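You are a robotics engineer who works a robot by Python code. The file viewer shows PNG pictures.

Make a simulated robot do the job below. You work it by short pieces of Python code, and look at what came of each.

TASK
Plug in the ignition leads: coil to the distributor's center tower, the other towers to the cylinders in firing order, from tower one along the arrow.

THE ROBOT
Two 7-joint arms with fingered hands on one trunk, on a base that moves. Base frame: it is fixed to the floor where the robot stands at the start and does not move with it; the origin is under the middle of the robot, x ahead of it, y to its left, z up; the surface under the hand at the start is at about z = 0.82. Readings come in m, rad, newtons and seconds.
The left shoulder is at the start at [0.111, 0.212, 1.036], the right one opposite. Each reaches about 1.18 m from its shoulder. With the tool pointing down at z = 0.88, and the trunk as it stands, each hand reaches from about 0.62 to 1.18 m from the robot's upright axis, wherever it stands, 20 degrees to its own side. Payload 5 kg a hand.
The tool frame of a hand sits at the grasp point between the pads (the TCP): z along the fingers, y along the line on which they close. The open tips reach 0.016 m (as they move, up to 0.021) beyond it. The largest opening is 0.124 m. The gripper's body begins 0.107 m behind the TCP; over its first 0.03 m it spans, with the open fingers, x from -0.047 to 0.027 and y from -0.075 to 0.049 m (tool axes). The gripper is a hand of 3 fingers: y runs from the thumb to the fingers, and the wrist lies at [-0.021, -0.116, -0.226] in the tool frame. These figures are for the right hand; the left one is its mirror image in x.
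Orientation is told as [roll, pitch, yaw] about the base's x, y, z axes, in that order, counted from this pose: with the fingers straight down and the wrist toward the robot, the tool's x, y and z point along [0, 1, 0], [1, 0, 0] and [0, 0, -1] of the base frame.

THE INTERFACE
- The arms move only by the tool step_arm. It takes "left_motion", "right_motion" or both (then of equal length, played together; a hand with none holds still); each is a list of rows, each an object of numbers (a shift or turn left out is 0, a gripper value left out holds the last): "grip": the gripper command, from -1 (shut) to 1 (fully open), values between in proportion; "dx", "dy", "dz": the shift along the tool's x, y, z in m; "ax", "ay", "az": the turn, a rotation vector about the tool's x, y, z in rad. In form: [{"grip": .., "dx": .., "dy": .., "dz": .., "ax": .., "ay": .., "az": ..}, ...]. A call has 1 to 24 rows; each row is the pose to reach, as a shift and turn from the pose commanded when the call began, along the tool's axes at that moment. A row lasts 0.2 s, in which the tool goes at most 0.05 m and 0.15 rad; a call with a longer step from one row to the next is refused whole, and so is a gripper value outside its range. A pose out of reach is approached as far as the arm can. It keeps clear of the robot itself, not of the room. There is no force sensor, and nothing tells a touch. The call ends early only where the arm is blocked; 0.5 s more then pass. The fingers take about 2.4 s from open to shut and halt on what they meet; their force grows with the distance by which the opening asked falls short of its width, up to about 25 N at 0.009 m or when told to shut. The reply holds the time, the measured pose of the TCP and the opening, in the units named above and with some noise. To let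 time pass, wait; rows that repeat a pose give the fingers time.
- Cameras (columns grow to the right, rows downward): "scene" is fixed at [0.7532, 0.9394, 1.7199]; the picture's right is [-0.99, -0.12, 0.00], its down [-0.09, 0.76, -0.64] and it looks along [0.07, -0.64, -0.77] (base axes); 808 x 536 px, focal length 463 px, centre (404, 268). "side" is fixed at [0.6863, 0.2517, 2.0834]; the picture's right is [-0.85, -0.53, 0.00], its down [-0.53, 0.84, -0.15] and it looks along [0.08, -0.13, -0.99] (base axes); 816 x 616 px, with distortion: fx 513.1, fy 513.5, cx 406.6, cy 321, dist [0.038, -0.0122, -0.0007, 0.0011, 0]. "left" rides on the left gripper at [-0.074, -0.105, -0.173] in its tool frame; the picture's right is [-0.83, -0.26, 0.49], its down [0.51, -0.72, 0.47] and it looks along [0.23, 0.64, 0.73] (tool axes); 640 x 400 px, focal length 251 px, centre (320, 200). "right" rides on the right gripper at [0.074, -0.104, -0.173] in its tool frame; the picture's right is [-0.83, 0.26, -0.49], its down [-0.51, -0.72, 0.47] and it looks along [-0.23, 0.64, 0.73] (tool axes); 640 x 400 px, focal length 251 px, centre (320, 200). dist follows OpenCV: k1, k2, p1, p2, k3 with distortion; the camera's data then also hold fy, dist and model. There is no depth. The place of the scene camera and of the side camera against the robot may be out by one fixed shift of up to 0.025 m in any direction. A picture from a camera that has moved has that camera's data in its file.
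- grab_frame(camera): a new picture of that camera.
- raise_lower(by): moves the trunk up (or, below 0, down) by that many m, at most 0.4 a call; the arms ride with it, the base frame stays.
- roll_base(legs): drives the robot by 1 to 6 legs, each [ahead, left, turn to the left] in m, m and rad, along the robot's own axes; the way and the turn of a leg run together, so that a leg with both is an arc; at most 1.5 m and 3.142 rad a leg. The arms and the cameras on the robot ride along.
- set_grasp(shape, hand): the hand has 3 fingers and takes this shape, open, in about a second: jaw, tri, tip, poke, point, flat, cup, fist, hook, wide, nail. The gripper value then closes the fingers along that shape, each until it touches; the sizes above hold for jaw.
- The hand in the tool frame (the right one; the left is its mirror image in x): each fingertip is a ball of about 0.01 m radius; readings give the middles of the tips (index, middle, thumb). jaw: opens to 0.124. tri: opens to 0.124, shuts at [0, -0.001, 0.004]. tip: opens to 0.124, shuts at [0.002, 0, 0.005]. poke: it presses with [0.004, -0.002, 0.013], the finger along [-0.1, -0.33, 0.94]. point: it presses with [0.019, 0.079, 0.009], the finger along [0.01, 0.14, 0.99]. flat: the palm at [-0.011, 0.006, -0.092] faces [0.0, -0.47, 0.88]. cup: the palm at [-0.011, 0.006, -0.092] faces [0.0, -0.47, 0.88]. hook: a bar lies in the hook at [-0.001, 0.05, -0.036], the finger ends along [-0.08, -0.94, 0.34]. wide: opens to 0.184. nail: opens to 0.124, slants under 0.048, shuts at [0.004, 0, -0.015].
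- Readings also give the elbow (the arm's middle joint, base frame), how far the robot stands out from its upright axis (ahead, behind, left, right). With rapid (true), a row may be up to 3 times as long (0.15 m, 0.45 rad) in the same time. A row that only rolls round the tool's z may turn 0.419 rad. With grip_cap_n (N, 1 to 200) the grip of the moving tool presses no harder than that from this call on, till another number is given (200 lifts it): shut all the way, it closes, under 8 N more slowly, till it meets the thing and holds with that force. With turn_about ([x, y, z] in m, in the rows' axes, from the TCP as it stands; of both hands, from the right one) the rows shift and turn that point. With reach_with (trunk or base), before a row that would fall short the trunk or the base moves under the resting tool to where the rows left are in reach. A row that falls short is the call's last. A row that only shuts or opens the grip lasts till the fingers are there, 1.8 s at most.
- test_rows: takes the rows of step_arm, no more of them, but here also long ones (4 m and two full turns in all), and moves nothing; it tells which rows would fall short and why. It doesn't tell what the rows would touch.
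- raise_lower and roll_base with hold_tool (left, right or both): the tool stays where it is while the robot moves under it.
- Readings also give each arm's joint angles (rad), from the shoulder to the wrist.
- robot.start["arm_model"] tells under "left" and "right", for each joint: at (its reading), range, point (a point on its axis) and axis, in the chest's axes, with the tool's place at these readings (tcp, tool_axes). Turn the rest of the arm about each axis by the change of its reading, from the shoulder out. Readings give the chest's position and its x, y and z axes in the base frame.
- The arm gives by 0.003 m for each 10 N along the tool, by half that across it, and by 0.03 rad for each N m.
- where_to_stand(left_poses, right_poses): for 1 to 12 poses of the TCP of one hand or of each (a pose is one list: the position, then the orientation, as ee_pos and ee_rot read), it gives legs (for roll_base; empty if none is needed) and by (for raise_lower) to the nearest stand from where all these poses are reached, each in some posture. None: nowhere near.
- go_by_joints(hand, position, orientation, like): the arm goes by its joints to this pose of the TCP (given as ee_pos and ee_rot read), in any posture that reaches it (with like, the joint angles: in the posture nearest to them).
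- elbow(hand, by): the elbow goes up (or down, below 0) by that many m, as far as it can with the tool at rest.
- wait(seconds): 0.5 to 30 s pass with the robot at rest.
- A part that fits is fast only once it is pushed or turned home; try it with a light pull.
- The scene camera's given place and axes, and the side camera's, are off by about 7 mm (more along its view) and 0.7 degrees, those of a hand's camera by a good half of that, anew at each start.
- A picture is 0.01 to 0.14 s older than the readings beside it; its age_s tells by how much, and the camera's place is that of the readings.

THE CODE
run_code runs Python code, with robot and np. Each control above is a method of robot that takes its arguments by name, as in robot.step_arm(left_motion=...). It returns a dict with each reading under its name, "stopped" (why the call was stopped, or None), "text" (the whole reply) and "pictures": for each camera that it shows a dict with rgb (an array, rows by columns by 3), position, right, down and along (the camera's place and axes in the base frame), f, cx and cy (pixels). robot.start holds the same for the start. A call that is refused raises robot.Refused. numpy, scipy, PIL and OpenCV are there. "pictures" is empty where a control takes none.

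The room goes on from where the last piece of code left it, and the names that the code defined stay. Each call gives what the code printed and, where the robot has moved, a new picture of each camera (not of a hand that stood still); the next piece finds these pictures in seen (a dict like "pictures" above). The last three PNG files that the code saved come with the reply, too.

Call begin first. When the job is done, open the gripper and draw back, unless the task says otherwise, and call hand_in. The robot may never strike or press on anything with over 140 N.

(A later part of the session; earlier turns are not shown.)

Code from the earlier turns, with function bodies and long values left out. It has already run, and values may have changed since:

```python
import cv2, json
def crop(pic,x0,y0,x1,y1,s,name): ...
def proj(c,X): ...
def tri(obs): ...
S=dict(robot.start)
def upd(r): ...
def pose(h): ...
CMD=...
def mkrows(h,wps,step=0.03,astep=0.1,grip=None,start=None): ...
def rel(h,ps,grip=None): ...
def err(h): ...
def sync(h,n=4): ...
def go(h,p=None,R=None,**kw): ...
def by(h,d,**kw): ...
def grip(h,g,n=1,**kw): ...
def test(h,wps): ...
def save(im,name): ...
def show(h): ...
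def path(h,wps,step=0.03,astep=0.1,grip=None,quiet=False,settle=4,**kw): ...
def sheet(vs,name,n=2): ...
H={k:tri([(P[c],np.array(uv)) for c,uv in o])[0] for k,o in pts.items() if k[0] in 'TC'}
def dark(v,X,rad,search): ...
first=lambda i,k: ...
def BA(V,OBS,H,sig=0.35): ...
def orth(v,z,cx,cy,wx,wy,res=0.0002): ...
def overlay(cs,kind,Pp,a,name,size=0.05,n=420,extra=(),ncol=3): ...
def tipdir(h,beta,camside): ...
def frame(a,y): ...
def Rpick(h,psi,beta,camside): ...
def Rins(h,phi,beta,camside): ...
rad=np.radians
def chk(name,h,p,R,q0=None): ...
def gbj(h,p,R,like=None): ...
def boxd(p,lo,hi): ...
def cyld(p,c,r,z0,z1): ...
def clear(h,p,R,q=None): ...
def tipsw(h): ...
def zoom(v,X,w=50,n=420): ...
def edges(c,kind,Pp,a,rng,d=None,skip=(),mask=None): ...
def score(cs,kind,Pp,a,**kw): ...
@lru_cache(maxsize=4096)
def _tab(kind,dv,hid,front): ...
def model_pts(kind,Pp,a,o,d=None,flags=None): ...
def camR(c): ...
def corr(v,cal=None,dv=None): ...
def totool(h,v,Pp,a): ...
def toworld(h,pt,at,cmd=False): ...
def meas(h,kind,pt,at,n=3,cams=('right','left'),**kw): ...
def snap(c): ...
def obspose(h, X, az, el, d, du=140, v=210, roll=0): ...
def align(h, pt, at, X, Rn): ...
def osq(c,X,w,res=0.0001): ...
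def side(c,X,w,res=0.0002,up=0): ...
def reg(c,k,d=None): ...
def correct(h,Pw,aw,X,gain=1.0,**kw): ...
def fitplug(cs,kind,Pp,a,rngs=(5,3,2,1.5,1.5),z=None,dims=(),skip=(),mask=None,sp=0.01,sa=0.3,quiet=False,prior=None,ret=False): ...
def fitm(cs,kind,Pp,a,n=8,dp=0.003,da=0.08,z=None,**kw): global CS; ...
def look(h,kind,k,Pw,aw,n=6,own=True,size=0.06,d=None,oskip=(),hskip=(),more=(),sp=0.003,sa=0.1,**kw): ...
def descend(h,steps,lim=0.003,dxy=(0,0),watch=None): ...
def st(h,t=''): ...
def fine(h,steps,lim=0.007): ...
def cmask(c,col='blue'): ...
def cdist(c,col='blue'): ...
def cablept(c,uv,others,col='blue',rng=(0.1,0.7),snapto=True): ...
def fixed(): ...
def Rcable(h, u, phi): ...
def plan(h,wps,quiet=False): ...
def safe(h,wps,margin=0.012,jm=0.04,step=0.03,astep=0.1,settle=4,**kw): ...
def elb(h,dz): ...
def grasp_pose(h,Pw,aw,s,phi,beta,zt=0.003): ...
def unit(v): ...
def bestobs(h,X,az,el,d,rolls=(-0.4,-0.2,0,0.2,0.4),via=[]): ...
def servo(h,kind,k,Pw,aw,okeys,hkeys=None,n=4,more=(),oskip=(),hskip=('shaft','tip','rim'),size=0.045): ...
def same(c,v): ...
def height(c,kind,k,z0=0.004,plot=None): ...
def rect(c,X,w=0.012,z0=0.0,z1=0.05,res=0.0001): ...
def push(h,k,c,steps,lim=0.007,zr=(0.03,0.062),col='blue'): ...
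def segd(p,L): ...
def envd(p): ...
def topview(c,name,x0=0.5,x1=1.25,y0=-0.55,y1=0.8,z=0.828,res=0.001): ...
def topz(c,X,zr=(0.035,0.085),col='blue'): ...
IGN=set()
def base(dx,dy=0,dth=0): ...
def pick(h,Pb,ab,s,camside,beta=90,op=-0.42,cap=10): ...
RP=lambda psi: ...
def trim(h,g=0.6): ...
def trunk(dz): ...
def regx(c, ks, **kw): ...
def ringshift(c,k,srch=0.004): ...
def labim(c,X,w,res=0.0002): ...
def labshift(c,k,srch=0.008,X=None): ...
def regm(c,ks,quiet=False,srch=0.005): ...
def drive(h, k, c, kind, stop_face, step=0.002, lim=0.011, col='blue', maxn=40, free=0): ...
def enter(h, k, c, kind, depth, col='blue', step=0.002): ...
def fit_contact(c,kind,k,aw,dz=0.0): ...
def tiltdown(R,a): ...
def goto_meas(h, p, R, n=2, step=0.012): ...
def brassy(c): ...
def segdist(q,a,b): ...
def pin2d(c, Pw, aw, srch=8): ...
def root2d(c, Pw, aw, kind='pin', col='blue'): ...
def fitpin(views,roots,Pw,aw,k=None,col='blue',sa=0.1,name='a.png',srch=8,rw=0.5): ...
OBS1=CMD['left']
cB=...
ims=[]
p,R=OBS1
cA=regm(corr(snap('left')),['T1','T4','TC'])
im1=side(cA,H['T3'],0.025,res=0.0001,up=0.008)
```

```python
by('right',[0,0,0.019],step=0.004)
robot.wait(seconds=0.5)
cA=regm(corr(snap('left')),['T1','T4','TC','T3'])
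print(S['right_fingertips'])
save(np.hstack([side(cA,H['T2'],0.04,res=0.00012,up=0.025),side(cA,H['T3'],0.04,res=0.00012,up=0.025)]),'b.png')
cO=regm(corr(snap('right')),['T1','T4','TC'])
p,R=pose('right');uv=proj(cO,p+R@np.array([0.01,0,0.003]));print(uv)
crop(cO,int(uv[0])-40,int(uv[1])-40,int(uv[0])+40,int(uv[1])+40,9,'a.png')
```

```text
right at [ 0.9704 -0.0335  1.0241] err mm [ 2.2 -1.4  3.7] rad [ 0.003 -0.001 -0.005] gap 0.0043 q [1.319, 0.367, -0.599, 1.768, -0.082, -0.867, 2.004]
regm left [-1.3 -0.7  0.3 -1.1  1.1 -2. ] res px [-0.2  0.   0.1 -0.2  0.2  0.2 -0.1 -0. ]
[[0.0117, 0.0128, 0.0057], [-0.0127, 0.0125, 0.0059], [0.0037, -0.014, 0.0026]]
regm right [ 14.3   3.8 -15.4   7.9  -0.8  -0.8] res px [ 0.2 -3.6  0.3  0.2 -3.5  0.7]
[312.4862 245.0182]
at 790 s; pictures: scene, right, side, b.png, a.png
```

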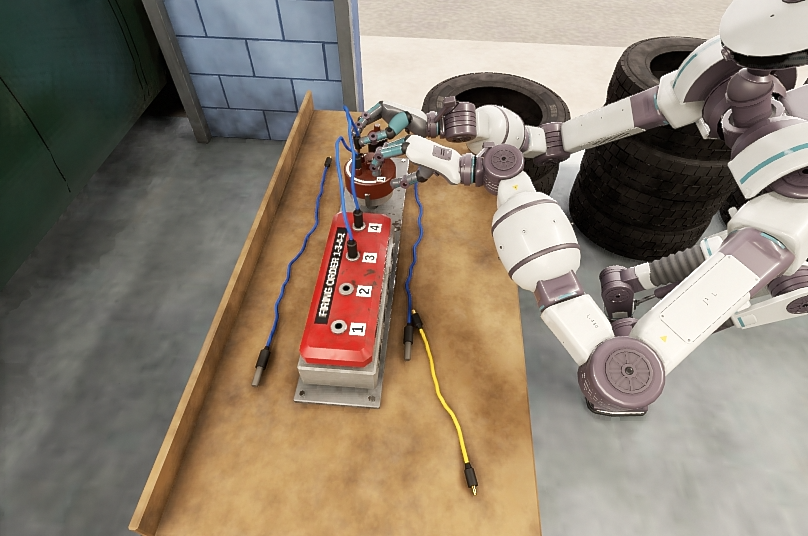

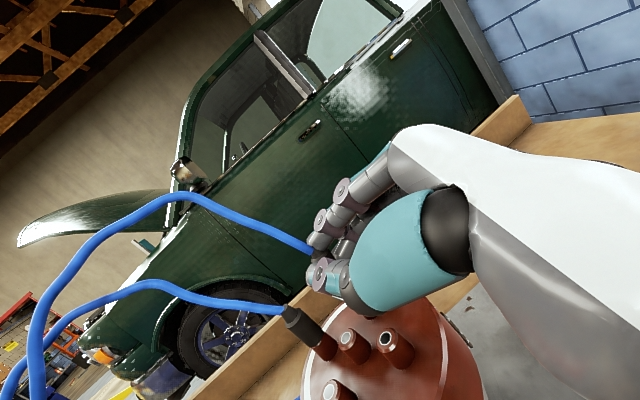

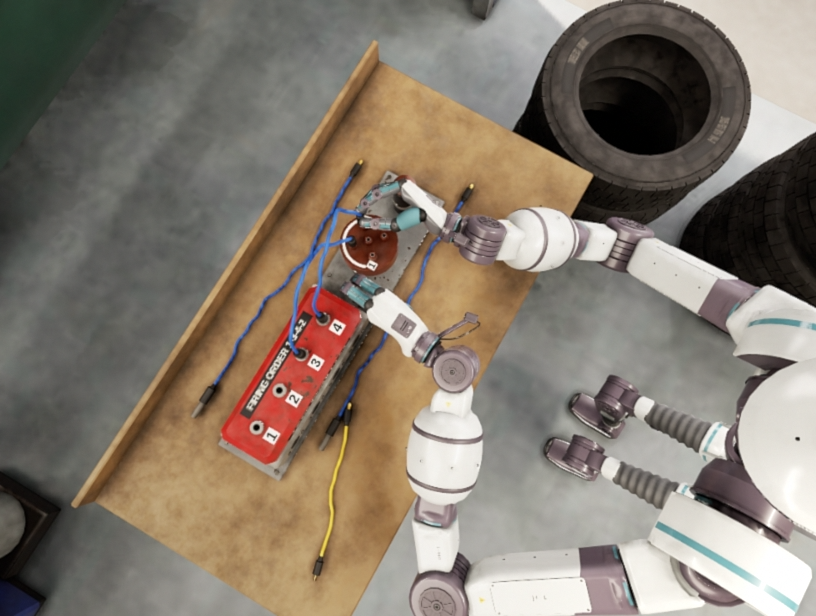

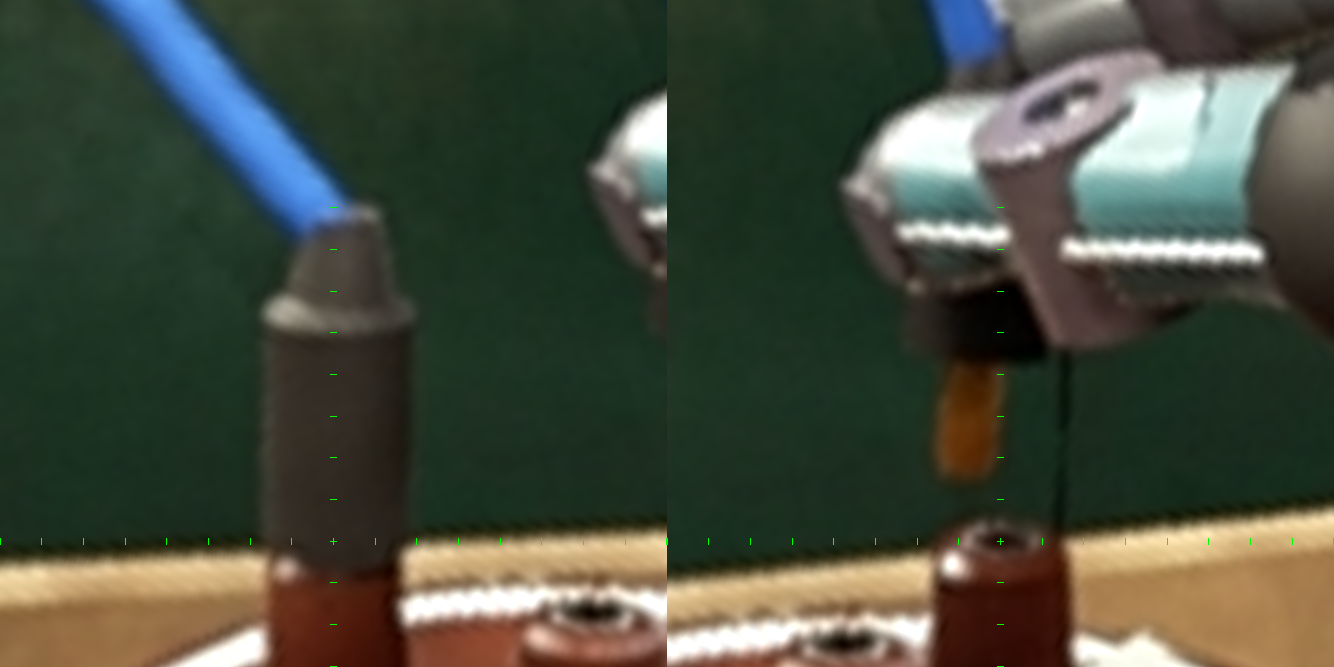

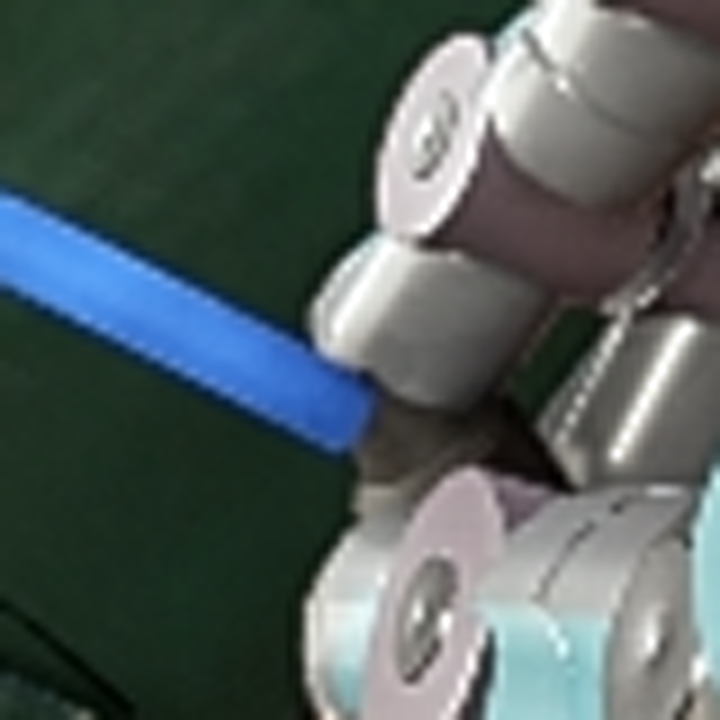

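```python
grip('right',-1,1,grip_cap_n=10)
IGN.add('D')
p,R=CMD['left'];pl=np.array([0.78,0.17,1.13]);Rl=Rins('left',rad(-42),rad(80),0)
safe('left',[(pl,Rl)])
p,R=CMD['right'];R2=Rins('right',rad(40),rad(80),0)
safe('right',[(p+[0,0,0.02],R),(np.array([0.85,-0.015,1.04]),R2),(np.array([0.845,-0.005,1.02]),R2)],step=0.012,margin=0.005)
```

```text
right gap 0.0013 [[0.0119, 0.0101, 0.0048], [-0.0122, 0.0065, 0.0043], [-0.0003, -0.0107, 0.0021]] None
plan left ikerr 0.0000 limit (0.18, 4) q [ 1.27  0.81 -0.47  2.34  0.22 -1.25  2.29] [(0.074, 'tips', 'engine'), (0.078, 'fingers', 'cableC')]
left at [0.7803 0.1706 1.1308] err mm [0.3 0.6 0.8] rad [ 0.001 -0.    -0.004] gap 0.0348 q [1.278, 0.82, -0.478, 2.334, 0.232, -1.243, 2.3]
plan right ikerr 0.0000 limit (0.42, 4) q [ 1.15  0.29 -0.59  2.09 -0.25 -1.2   2.14] [(0.01, 'forearm', 'table'), (0.042, 'tips', 'cableC')]
right at [ 0.8466 -0.0052  1.0225] err mm [ 1.6 -0.2  2.5] rad [-0.003  0.    -0.   ] gap 0.0001 q [1.155, 0.288, -0.593, 2.087, -0.251, -1.21, 2.14]
at 802 s; pictures: scene, right, left, side
```

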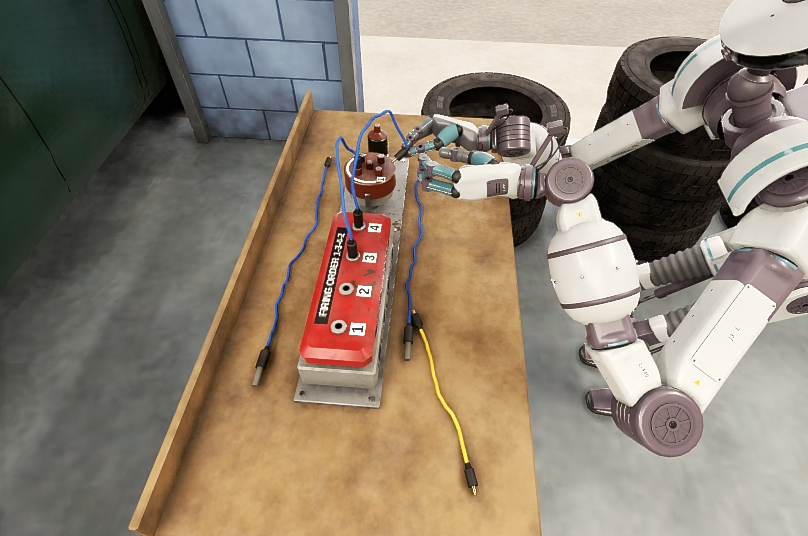

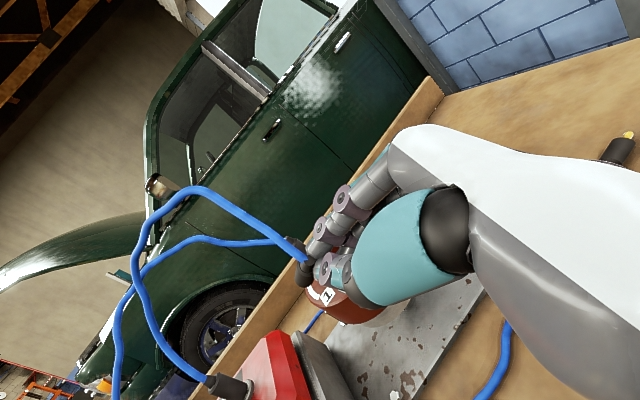

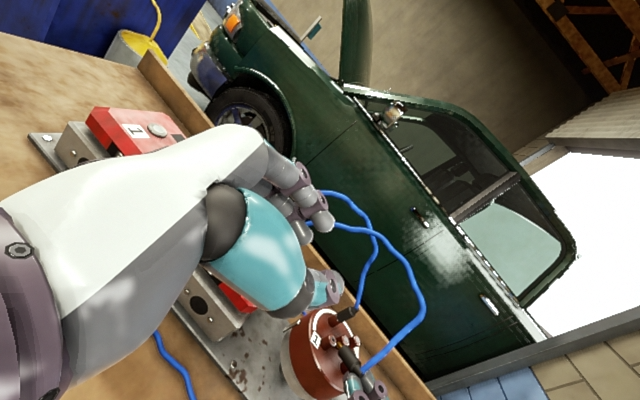

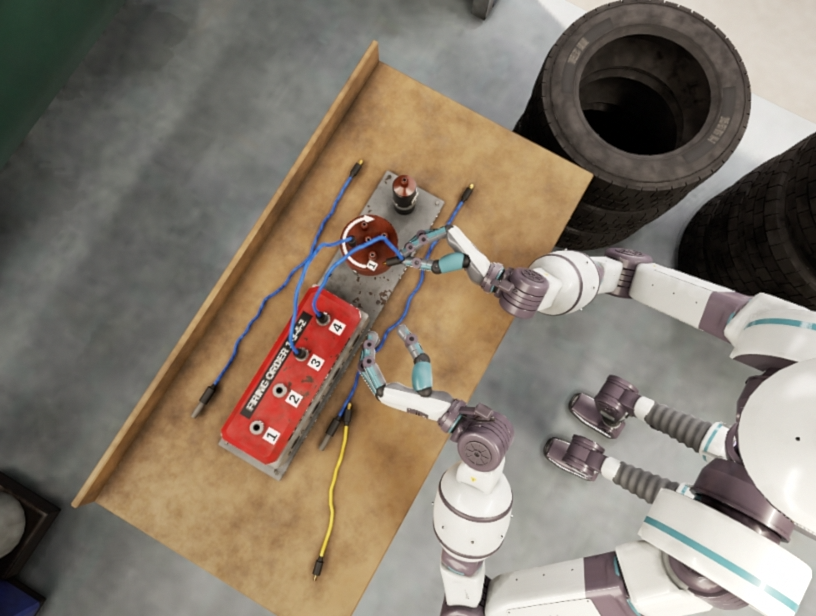

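```python
cl=corr(snap('left'));cr=corr(snap('right'));F=fixed()
pts=[]
for uv in[(298,255),(282,243),(262,228),(240,213),(218,200),(195,190),(172,202),(150,225),(137,260)]:
    X,e=cablept(cr,uv,[cl]+F,rng=(0.12,0.45));print(uv,np.round(X,4),e);pts.append(X)
pts=np.array(pts);print(np.cumsum(np.linalg.norm(np.diff(pts,axis=0),axis=1)))
```

```text
(298, 255) [0.8517 0.0086 1.0457] -9.5
(282, 243) [0.8576 0.0087 1.0605] -9.1
(262, 228) [0.8661 0.0091 1.0784] -7.6
(240, 213) [0.8748 0.0111 1.0982] -9.8
(218, 200) [0.8814 0.0126 1.117 ] -9.3
(195, 190) [0.8888 0.0176 1.1351] -10.0
(172, 202) [0.8999 0.0384 1.1433] -9.3
(150, 225) [0.9166 0.0699 1.1488] -8.7
(137, 260) [0.9333 0.112  1.14  ] -9.5
[0.0159 0.0358 0.0574 0.0774 0.0976 0.1226 0.1586 0.2048]
at 802 s; pictures: none, as the robot has not moved
```

```python
Xc=pts[3];u=unit(pts[4]-pts[2]);R=Rcable('left',u,rad(-48));p=Xc-R[:,2]*0.003
if safe('left',[(p-R[:,2]*0.05,R)]):
    cl=corr(snap('left'));cr=corr(snap('right'))
    X,e=cablept(cr,proj(cr,Xc),[cl]+fixed(),rng=(0.12,0.45));print(X,e,pose('left')[1].T@(X-pose('left')[0]))
    goto_meas('left',X-R[:,2]*0.003,R,n=1)
    grip('left',-1,3,grip_cap_n=6)
    save(snap('right')['rgb'],'a.png')
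```

```text
plan left ikerr 0.0000 limit (0.3, 4) q [ 1.42  0.53 -0.57  2.12  0.38 -1.35  2.36] [(0.04, 'forearm', 'table'), (0.108, 'fingers', 'cableC')]
left at [0.8434 0.0518 1.1114] err mm [ 1.  -0.2  4.1] rad [-0.002  0.001 -0.001] gap 0.0348 q [1.428, 0.532, -0.572, 2.117, 0.386, -1.354, 2.363]
[0.8749 0.0108 1.0982] -7.8 [0.0041 0.0007 0.0532]
left off target mm [-1.5  0.8  1. ]
left gap 0.0 [[-0.0128, 0.0086, 0.0063], [0.0117, 0.0092, 0.0059], [-0.0002, -0.0142, 0.0047]] None
at 809 s; pictures: scene, left, side, a.png
```

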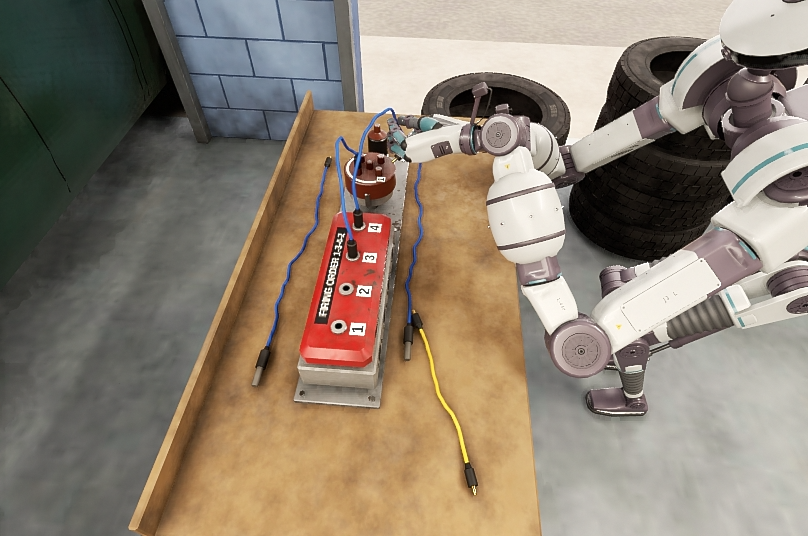

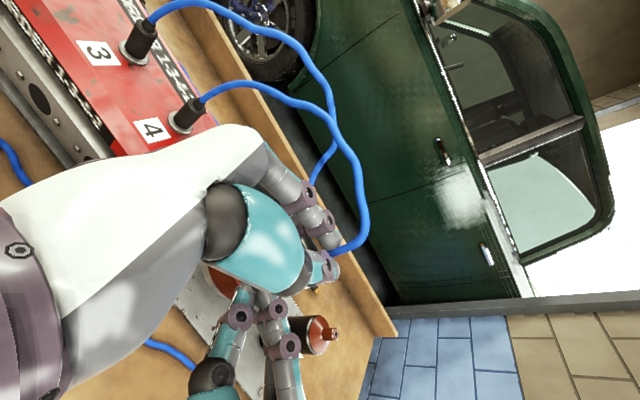

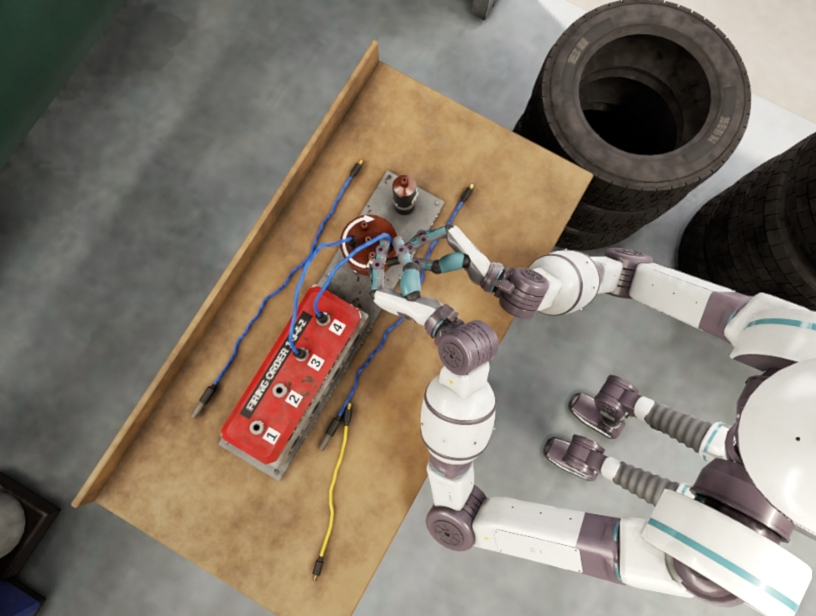

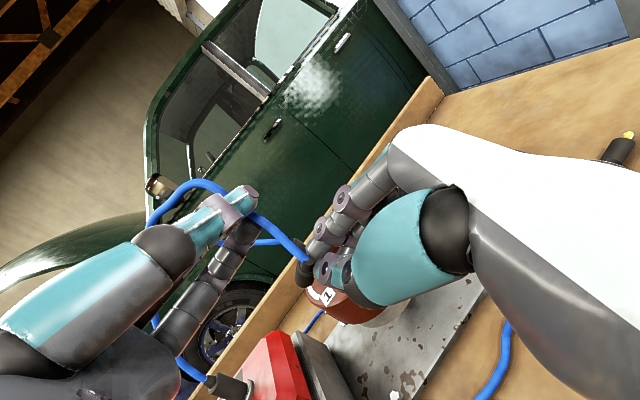

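```python
grip('right',-0.4,2)
p,R=CMD['right'];go('right',p-R[:,2]*0.06+[0,0,-0.012],R,step=0.012)
robot.wait(seconds=1.0)
cl=corr(snap('left'));cr=corr(snap('right'));F=fixed()
save(np.vstack([cl['rgb'],cr['rgb']]),'a.png')
```

```text
right gap 0.0364 [[0.0122, 0.028, 0.0055], [-0.0118, 0.0278, 0.0045], [0.0005, -0.0306, 0.0043]] None
right at [ 0.8009 -0.0416  1.0226] err mm [1.2 1.4 4.2] rad [-0.003  0.    -0.   ] gap 0.0364 q [1.08, 0.367, -0.553, 2.225, -0.218, -1.241, 2.135]
at 814 s; pictures: scene, right, side, a.png
```

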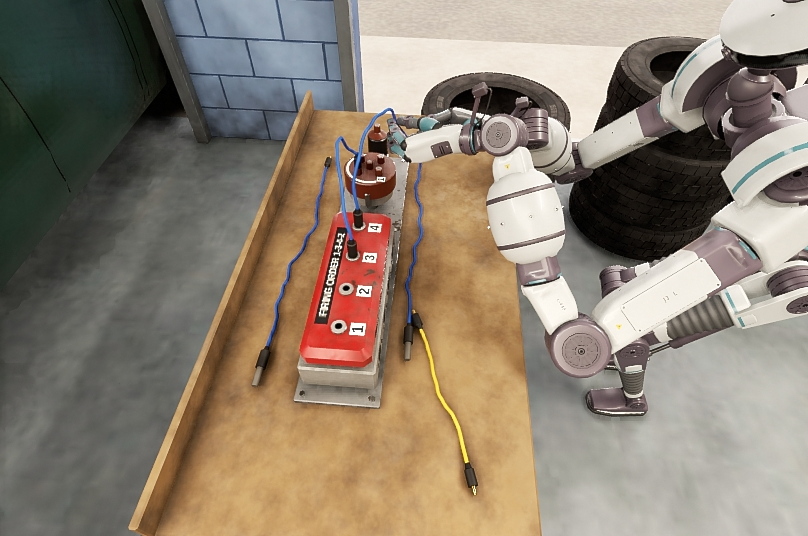

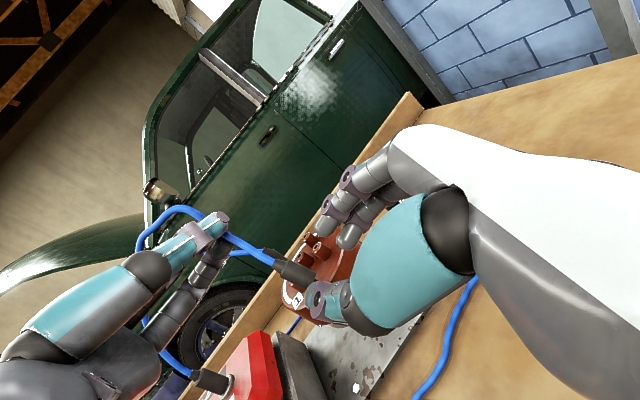

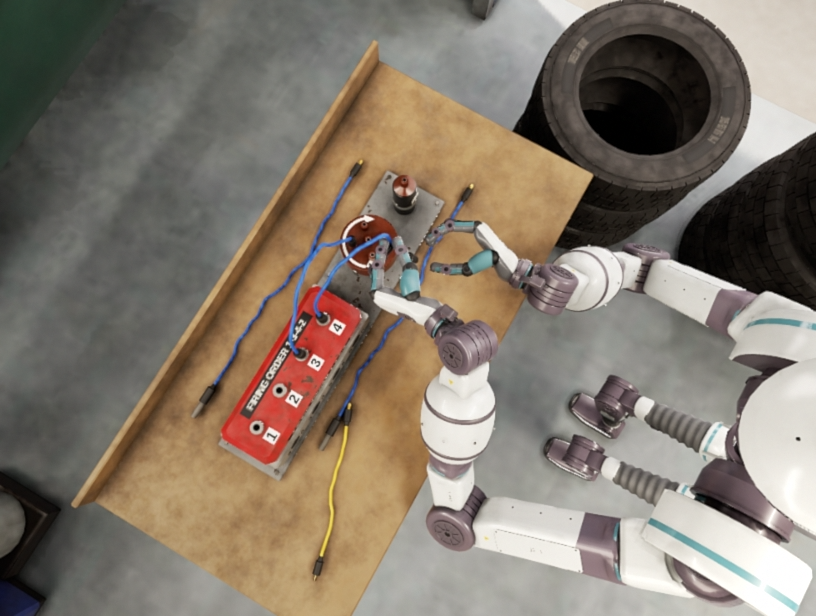

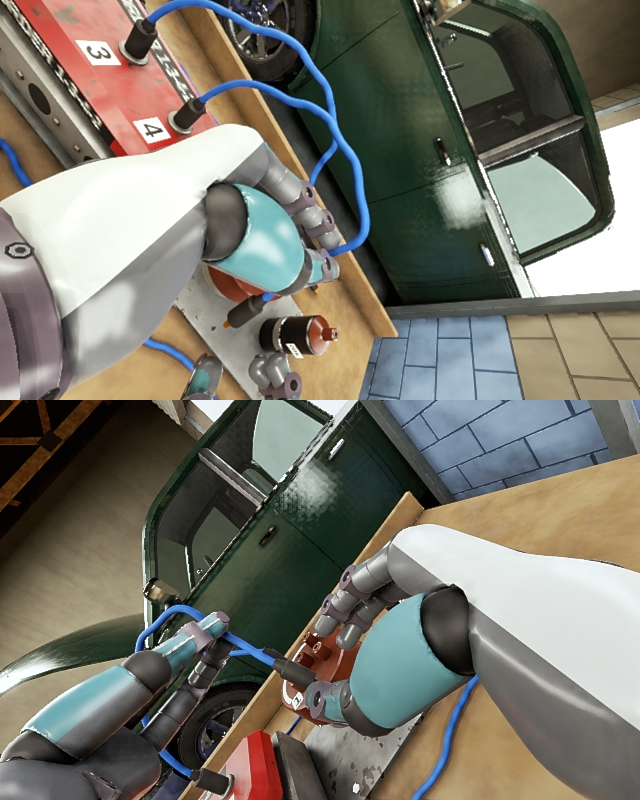

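```python
Xt,r=tri([(cr,(274,263)),(cl,(265,296))]);Xf,r2=tri([(cr,(313,282)),(cl,(232,319))]);print(Xt,r,Xf,r2,np.linalg.norm(Xt-Xf))
Pb,ab=fitm([cr,dict(cl,free=0.001)],'pin',Xf,unit(Xf-Xt),n=8,dp=0.002,da=0.1,sp=0.01,sa=0.3)
overlay(CS,'pin',Pb,ab,'a.png',0.05,n=500)
for phi in(35,45):
    p,R=grasp_pose('right',Pb,ab,0.017,rad(phi),rad(80),zt=0.002);print(phi,p,R[:,2]);plan('right',[(p-R[:,2]*0.04,R),(p,R)])
```

```text
[ 0.8438 -0.0026  1.0433] [array([-0.1, -0.8]), array([-0.8, -0.2])] [ 0.8273 -0.0105  1.0073] [array([0. , 0.2]), array([0.2, 0. ])] 0.04042328184019408
score 62.3 pin P [ 0.8297 -0.0105  1.0074] a [-0.3347 -0.2074 -0.9192] sd mm [1.  0.3 0.6] [0.012 0.007 0.01 ] off [[-0.2, 1.1, -0.1]]
35 [ 0.834  -0.008   1.0241] [ 0.6811  0.487  -0.5468]
plan right ikerr 0.0000 limit (0.21, 6) q [ 1.35  0.24 -0.63  2.08 -0.1  -1.73  1.93] [(0.025, 'forearm', 'table'), (0.059, 'tips', 'cap')]
45 [ 0.8343 -0.0082  1.0241] [ 0.5724  0.6195 -0.5371]
plan right ikerr 0.0000 limit (0.32, 4) q [ 1.35  0.31 -0.59  2.08  0.13 -1.62  1.91] [(0.031, 'forearm', 'table'), (0.059, 'tips', 'cap')]
at 814 s; pictures: a.png
```

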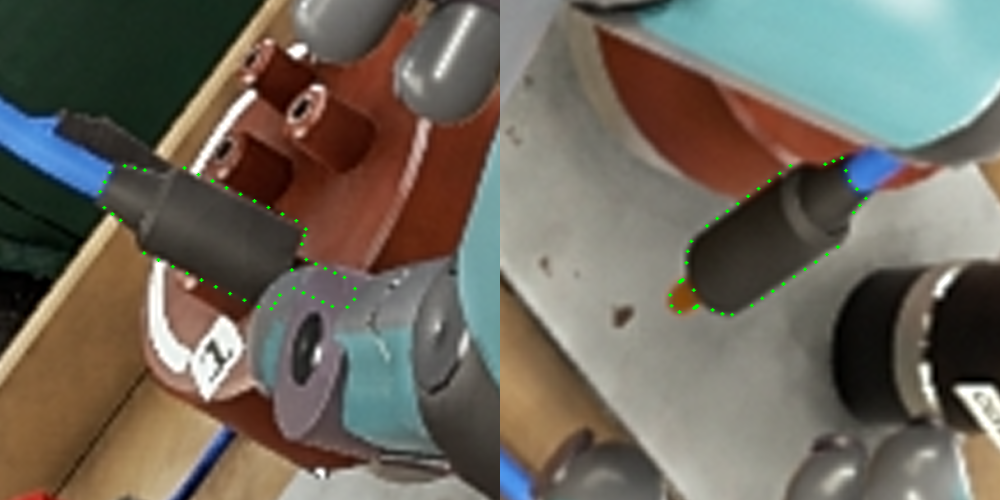

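```python
p,R=grasp_pose('right',Pb,ab,0.017,rad(48),rad(80),zt=0.002)
if safe('right',[(p-R[:,2]*0.045,R)],step=0.015):
    robot.wait(seconds=0.5)
    cl=corr(snap('left'));cr2=corr(snap('right'))
    Pb,ab=fitm([cr2,dict(cl,free=0.0015),dict(cr,free=0.001)],'pin',Pb,ab,n=4,dp=0.001,da=0.03,sp=0.01,sa=0.3)
    overlay(CS,'pin',Pb,ab,'b.png',0.05,n=400)
    p,R=grasp_pose('right',Pb,ab,0.017,rad(48),rad(80),zt=0.002)
    goto_meas('right',p,R)
    cl=corr(snap('left'));cr3=corr(snap('right'))
    overlay([cr3,cl],'pin',Pb,ab,'a.png',0.05,n=500)
```

```text
plan right ikerr 0.0000 limit (0.32, 4) q [ 1.36  0.38 -0.52  2.16  0.26 -1.64  1.88] [(0.046, 'forearm', 'table'), (0.086, 'tips', 'cap')]
right at [ 0.8122 -0.036   1.0502] err mm [2.  1.8 2.2] rad [-0.002 -0.004 -0.   ] gap 0.0364 q [1.363, 0.377, -0.522, 2.149, 0.264, -1.642, 1.883]
score 81.5 pin P [ 0.83   -0.0108  1.006 ] a [-0.3409 -0.2053 -0.9174] sd mm [0.9 0.4 1.1] [0.013 0.007 0.01 ] off [[-0.7, 1.5, -0.1], [-0.3, -0.6, -0.9]]
right off target mm [0.4 2.1 2.5]
at 819 s; pictures: scene, right, side, b.png, a.png
```

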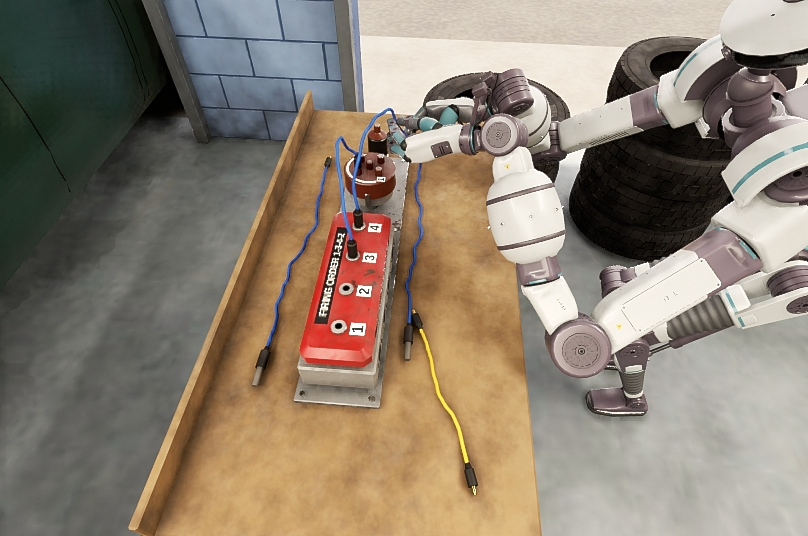

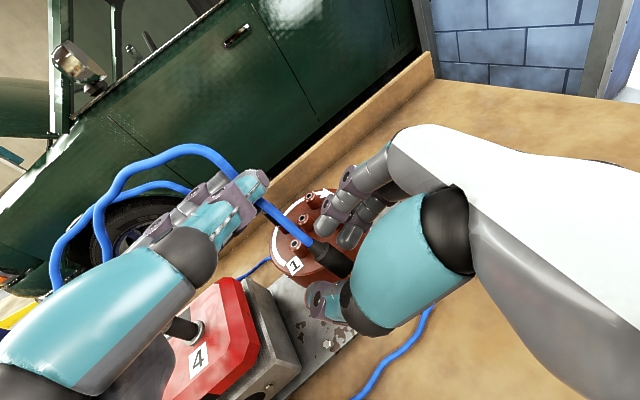

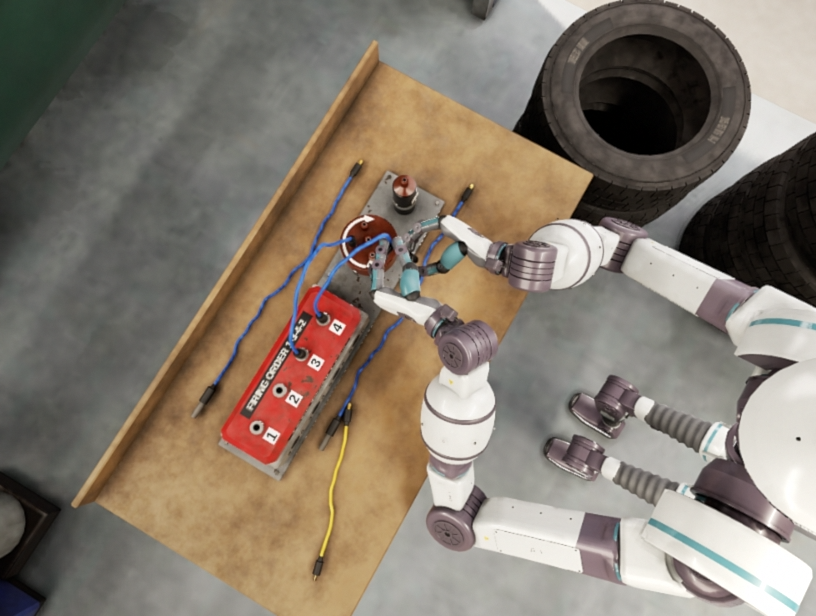

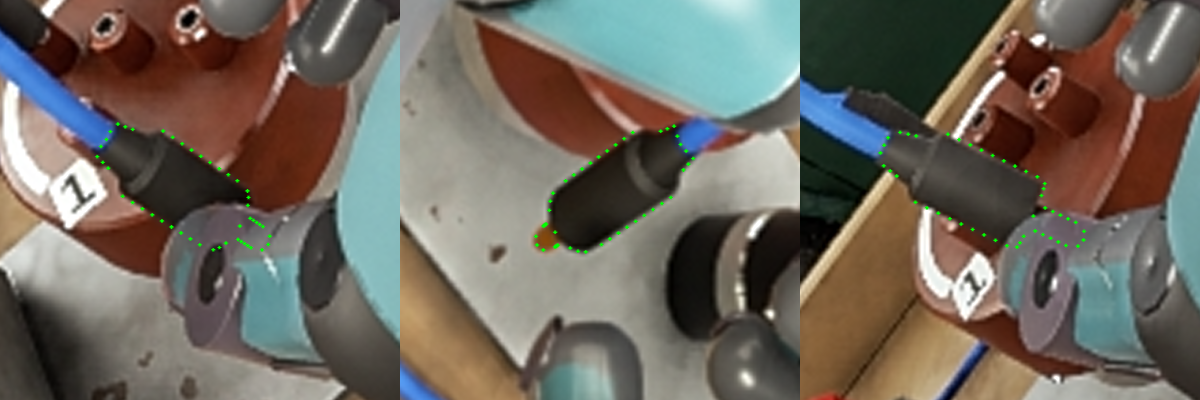

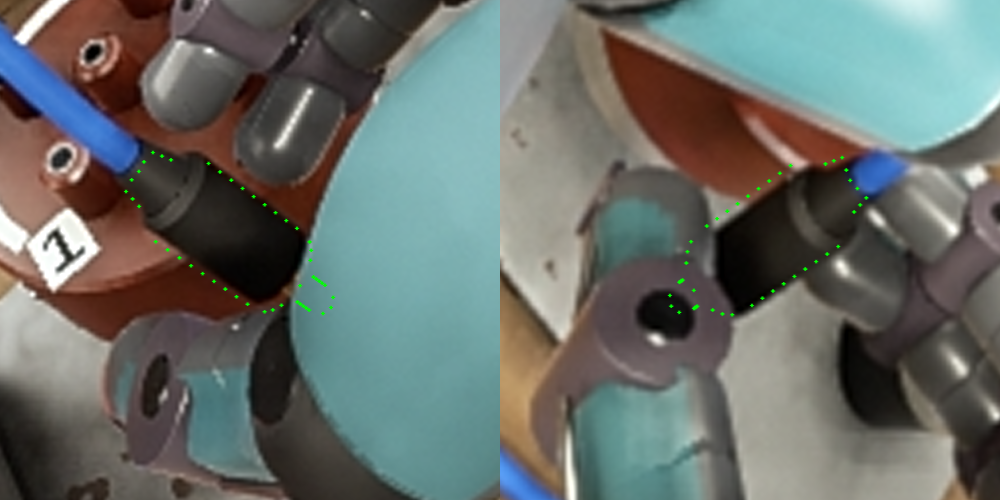

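```python
print(CMD['right'][0]-p)
by('right',ab*0.003,step=0.003)
robot.wait(seconds=0.5)
print(np.round((pose('right')[0]-p)*1000,1))
cl=corr(snap('left'));cr3=corr(snap('right'))
P3,a3=fitm([cr3,dict(cl,free=0.0015)],'pin',Pb,ab,n=4,dp=0.001,da=0.03,sp=0.003,sa=0.05)
pp,RR=pose('right');print('tool',RR.T@(P3-pp),RR.T@a3)
overlay(CS,'pin',P3,a3,'a.png',0.05,n=500,extra=[pp+RR@np.array(t) for t in S['right_fingertips']])
```

```text
[-0.0004  0.0011  0.0003]
right at [ 0.8359 -0.0089  1.0221] err mm [ 2.6 -0.7  1.8] rad [-0.001 -0.006  0.001] gap 0.0364 q [1.354, 0.335, -0.576, 2.073, 0.206, -1.583, 1.897]
[ 1.2 -0.2 -0.6]
score 51.7 pin P [ 0.83   -0.0098  1.006 ] a [-0.3461 -0.1875 -0.9193] sd mm [0.9 0.2 1.3] [0.018 0.008 0.012] off [[-0.4, 1.9, -0.2]]
tool [-0.0163 -0.0018  0.0048] [-0.9833 -0.021   0.1807]
at 821 s; pictures: scene, side, a.png
```

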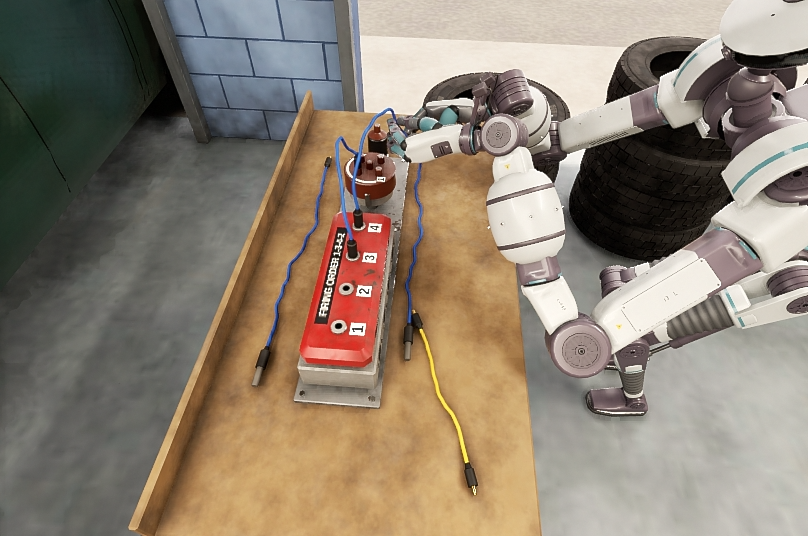

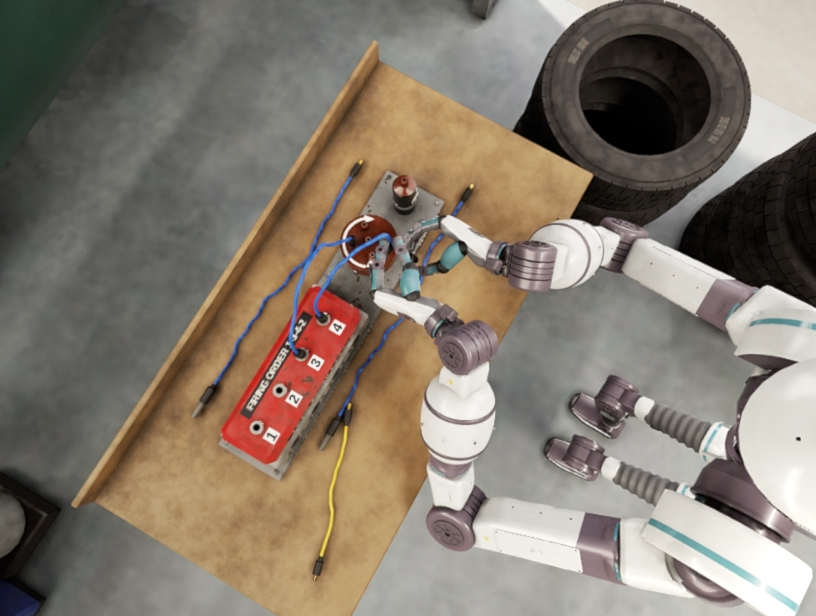

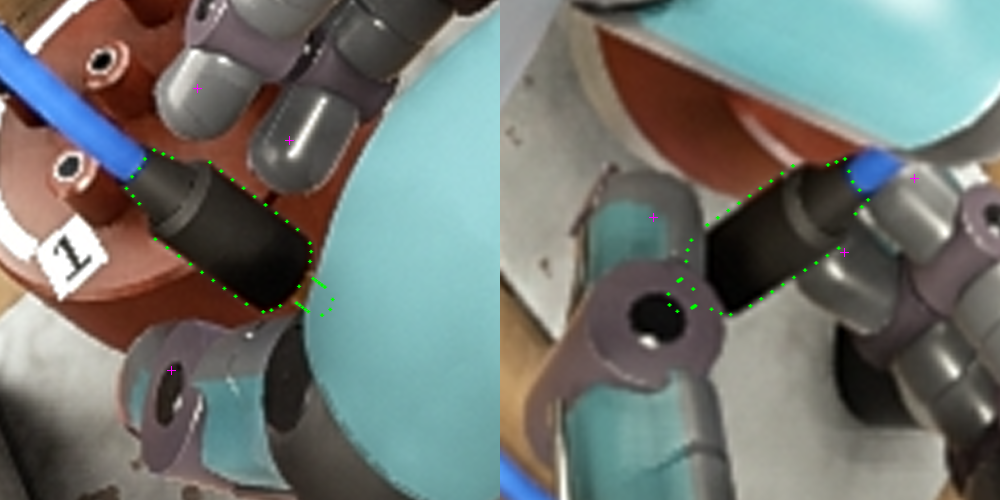

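```python
grip('right',-1,3,grip_cap_n=8)
grip('right',-1,2,grip_cap_n=18)
grip('left',-0.45,2)
grip('right',-1,2,grip_cap_n=25)
p,R=CMD['left'];go('left',p-R[:,2]*0.07,R,step=0.015)
print(S['right_finger_gap'],S['right_fingertips'])
```

```text
right gap 0.0121 [[0.0124, 0.014, 0.0055], [-0.0116, 0.0159, 0.0048], [0.0002, -0.0178, 0.0041]] None
right gap 0.0121 [[0.0124, 0.014, 0.0055], [-0.0122, 0.0156, 0.0051], [0.0002, -0.0171, 0.0024]] None
left gap 0.0328 [[-0.0122, 0.0274, 0.0055], [0.0117, 0.0263, 0.0054], [-0.0012, -0.0275, 0.004]] None
right gap 0.01 [[0.0122, 0.0126, 0.0045], [-0.0121, 0.0148, 0.005], [-0.0007, -0.0172, 0.0033]] None
left at [0.8279 0.0664 1.1102] err mm [-1.9  0.2  1.8] rad [-0.003  0.001 -0.   ] gap 0.0328 q [1.405, 0.574, -0.555, 2.161, 0.405, -1.354, 2.374]
0.0099 [[0.0122, 0.0126, 0.0045], [-0.011, 0.0153, 0.0044], [0.0006, -0.0177, 0.0035]]
at 827 s; pictures: scene, right, left, side
```

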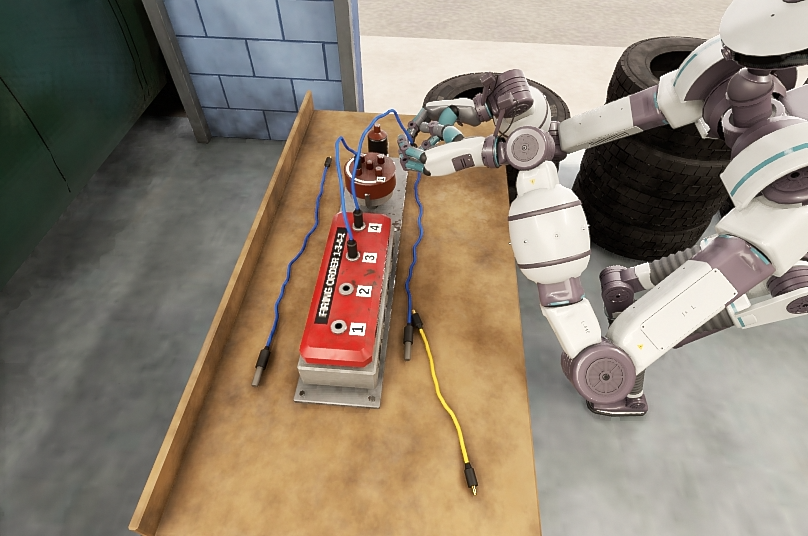

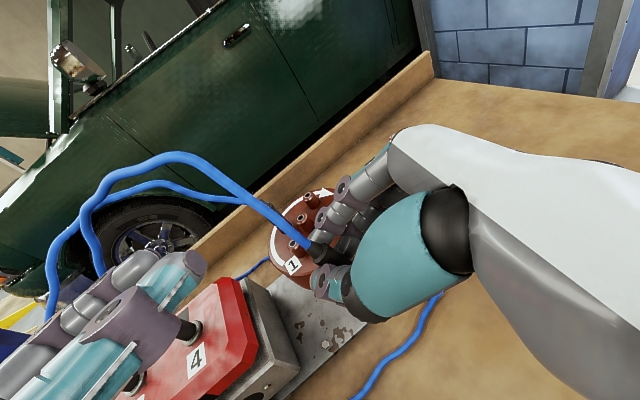

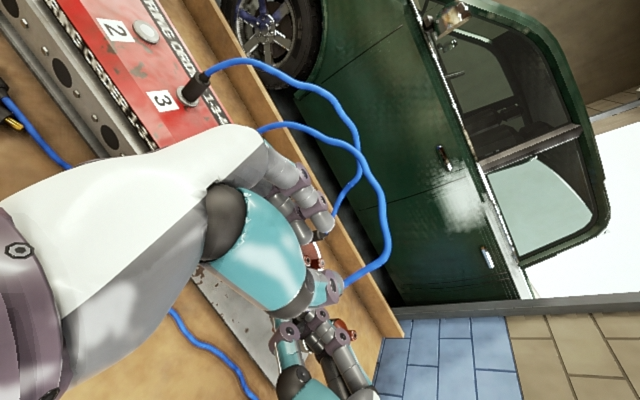

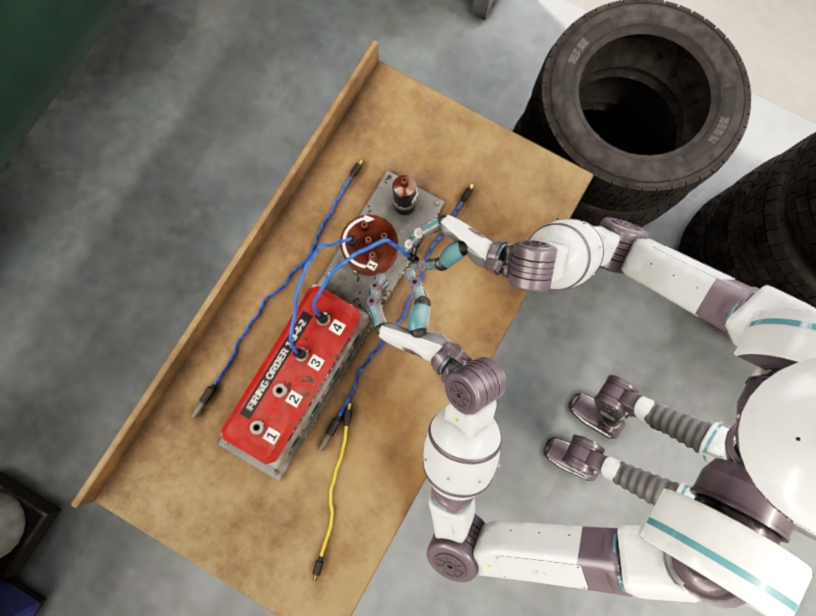

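```python
def strip(c,X,w,z0,z1,res=0.0001):
    t=c['position']-X;t[2]=0;t=unit(t);n=np.cross([0,0,1.],t)
    g=np.arange(-w,w+res/2,res);zz=np.arange(z0,z1,res);U,Z=np.meshgrid(g,zz)
    uv=proj(c,X+U.reshape(-1,1)*n+Z.reshape(-1,1)*np.array([0,0,1.])).reshape(U.shape+(2,)).astype(np.float32)
    return cv2.remap(c['rgb'],uv[...,0],uv[...,1],cv2.INTER_CUBIC).astype(float),g*1000,zz*1000,n
def towerlat(c,k):
    im,g,zz,n=strip(c,H[k],0.013,-0.008,-0.004);pr=im.mean(0);red=(pr[:,0]+12)/(pr[:,1]+12)
    gr=np.linalg.norm(np.gradient(np.sqrt(pr+8),axis=0),axis=1);best=(-1,0,0)
    for m in np.arange(-3,3.01,0.05):
        for r in np.arange(7.2,8.8,0.05):
            s=np.sqrt(np.interp(m-r,g,gr)*np.interp(m+r,g,gr))
            if s>best[0]:best=(s,m,r)
    return best[1],best[2]
def pinlat(c,k,zmax=0.045,w=0.012):
    im,g,zz,n=strip(c,H[k],w,-0.003,zmax)
    B=im[...,1]-1.6*im[...,2]+0.25*np.clip(im[...,0]-im[...,1],-20,30);B=np.clip(B,0,None)*((im[...,0]<200)&(im[...,0]>im[...,1]*1.12))
    Bs=cv2.blur(B,(50,1));row=Bs.max(1);fg=np.percentile(row,92)
    if fg<12:return None
    m=row>0.5*fg;idx=np.nonzero(m)[0];runs=np.split(idx,np.nonzero(np.diff(idx)>5)[0]+1);run=max(runs,key=len)
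    top,bot=zz[run[-1]],zz[run[0]];us=[];zs=[]
    for i in run:
        if bot+2.5<zz[i]<top-1.2:
            j=Bs[i].argmax();sel=np.abs(g-g[j])<5.5;ww=np.clip(B[i,sel]/(0.75*fg),0,1);us.append((ww*g[sel]).sum()/ww.sum());zs.append(zz[i])
    if len(us)<10:return dict(top=top,bot=bot,u=np.nan,sl=np.nan,n=n)
    sl,u0=np.polyfit(np.array(zs)-np.mean(zs),us,1)
    return dict(top=top,bot=bot,u=u0,zm=np.mean(zs),sl=sl,n=n)
def look2(cs,k,name='b.png',up=0.012):
    A=[];b=[];sl=[];ims=[]
    for c in cs:
        o=pinlat(c,k);m,r=towerlat(c,k);print('  tower %.2f r %.1f'%(m,r),None if o is None else {q:round(float(o[q]),2) for q in('top','bot','u','sl')})
        im=side(c,H[k],0.028,res=0.00011,up=up);n=im.shape[0];f=lambda u,z:(int(n/2+u/0.11),int(n/2+(up*1000-z)/0.11))
        for s in(-1,1):cv2.line(im,f(m+s*r,-8),f(m+s*r,-4),(0,255,255),1)
        if o and np.isfinite(o['u']):
            cv2.line(im,f(o['u']+o['sl']*(o['top']-o['zm']),o['top']),f(o['u']+o['sl']*(o['bot']-o['zm']),o['bot']),(255,255,255),1)
            A.append(o['n'][:2]);b.append(o['u']+0.5*o['sl']*(o['bot']+2-o['zm'])-m);sl.append(-o['sl'])
        ims.append(im)
    save(np.hstack(ims),name)
    if len(A)<2:print('lateral',np.round(b,2),np.round(A,2));return None,None
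    d=np.linalg.lstsq(np.array(A),np.array(b),rcond=None)[0];a=np.linalg.lstsq(np.array(A),np.array(sl),rcond=None)[0]
    print('tip offset mm',np.round(d,2),'lean',np.round(a,3),'lat',np.round(b,2));return d/1000,a
def view(h,pr,keys):
    if np.linalg.norm(CMD[h][0]-pr[0])>1e-4 and not safe(h,[pr],quiet=True) :raise RuntimeError('no move')
    robot.wait(seconds=0.5);return regm(corr(snap(h)),keys)
import inspect
_safe=safe
def safe(h,wps,quiet=False,**kw):return _safe(h,wps,**kw)
pt=np.array([-0.0168,-0.002,0.0055]);at=unit([-0.983,-0.06,0.175])
p1,R1=align('right',pt,at,H['T3']+[0,0,0.027],Rins('right',rad(45),rad(80),0))
ok=safe('right',[(np.array([0.85,-0.015,1.05]),R1),(p1+[-0.02,-0.01,0.015],R1),(p1,R1)],step=0.015,margin=0.005)
IGN.discard('D')
bestobs('left',H['T3']+[0,0,0.008],182,13,0.32,rolls=(-0.3,0,0.3))
```

```text
plan right ikerr 0.0000 limit (0.4, 4) q [ 1.29  0.31 -0.55  1.77 -0.08 -0.91  2.05] [(0.001, 'forearm', 'table'), (0.028, 'knuckle', 'coil')]
NOT MOVED every row is in reach
right fingertips at the last pose, as now bent (base frame): [[0.985, -0.033, 1.04], [0.985, -0.039, 1.016], [0.961, -0.016, 1.025]]
182 -0.3 [0.832 0.08  1.009] [-0.36 -0.82  0.56] plan left ikerr 0.0000 limit (0.31, 6) q [ 1.72  0.63 -1.25  2.12 -0.24 -1.69  1.6 ] [(0.051, 'forearm', 'table'), (0.066, 'tips', 'engine')]
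182 0 [0.84  0.079 1.042] [ 0.07 -0.92  0.16] plan left ikerr 0.0000 limit (0.36, 4) q [ 1.84  0.64 -1.33  2.11 -0.2  -1.64  1.36] [(0.051, 'forearm', 'table'), (0.085, 'fingers', 'cableD')]
182 0.3 [0.847 0.067 1.072] [ 0.54 -0.89 -0.28] plan left ikerr 0.0000 limit (0.36, 4) q [ 1.95  0.64 -1.41  2.1  -0.16 -1.58  1.12] [(0.05, 'forearm', 'table'), (0.084, 'fingers', 'cableD')]
at 827 s; pictures: scene, side
```

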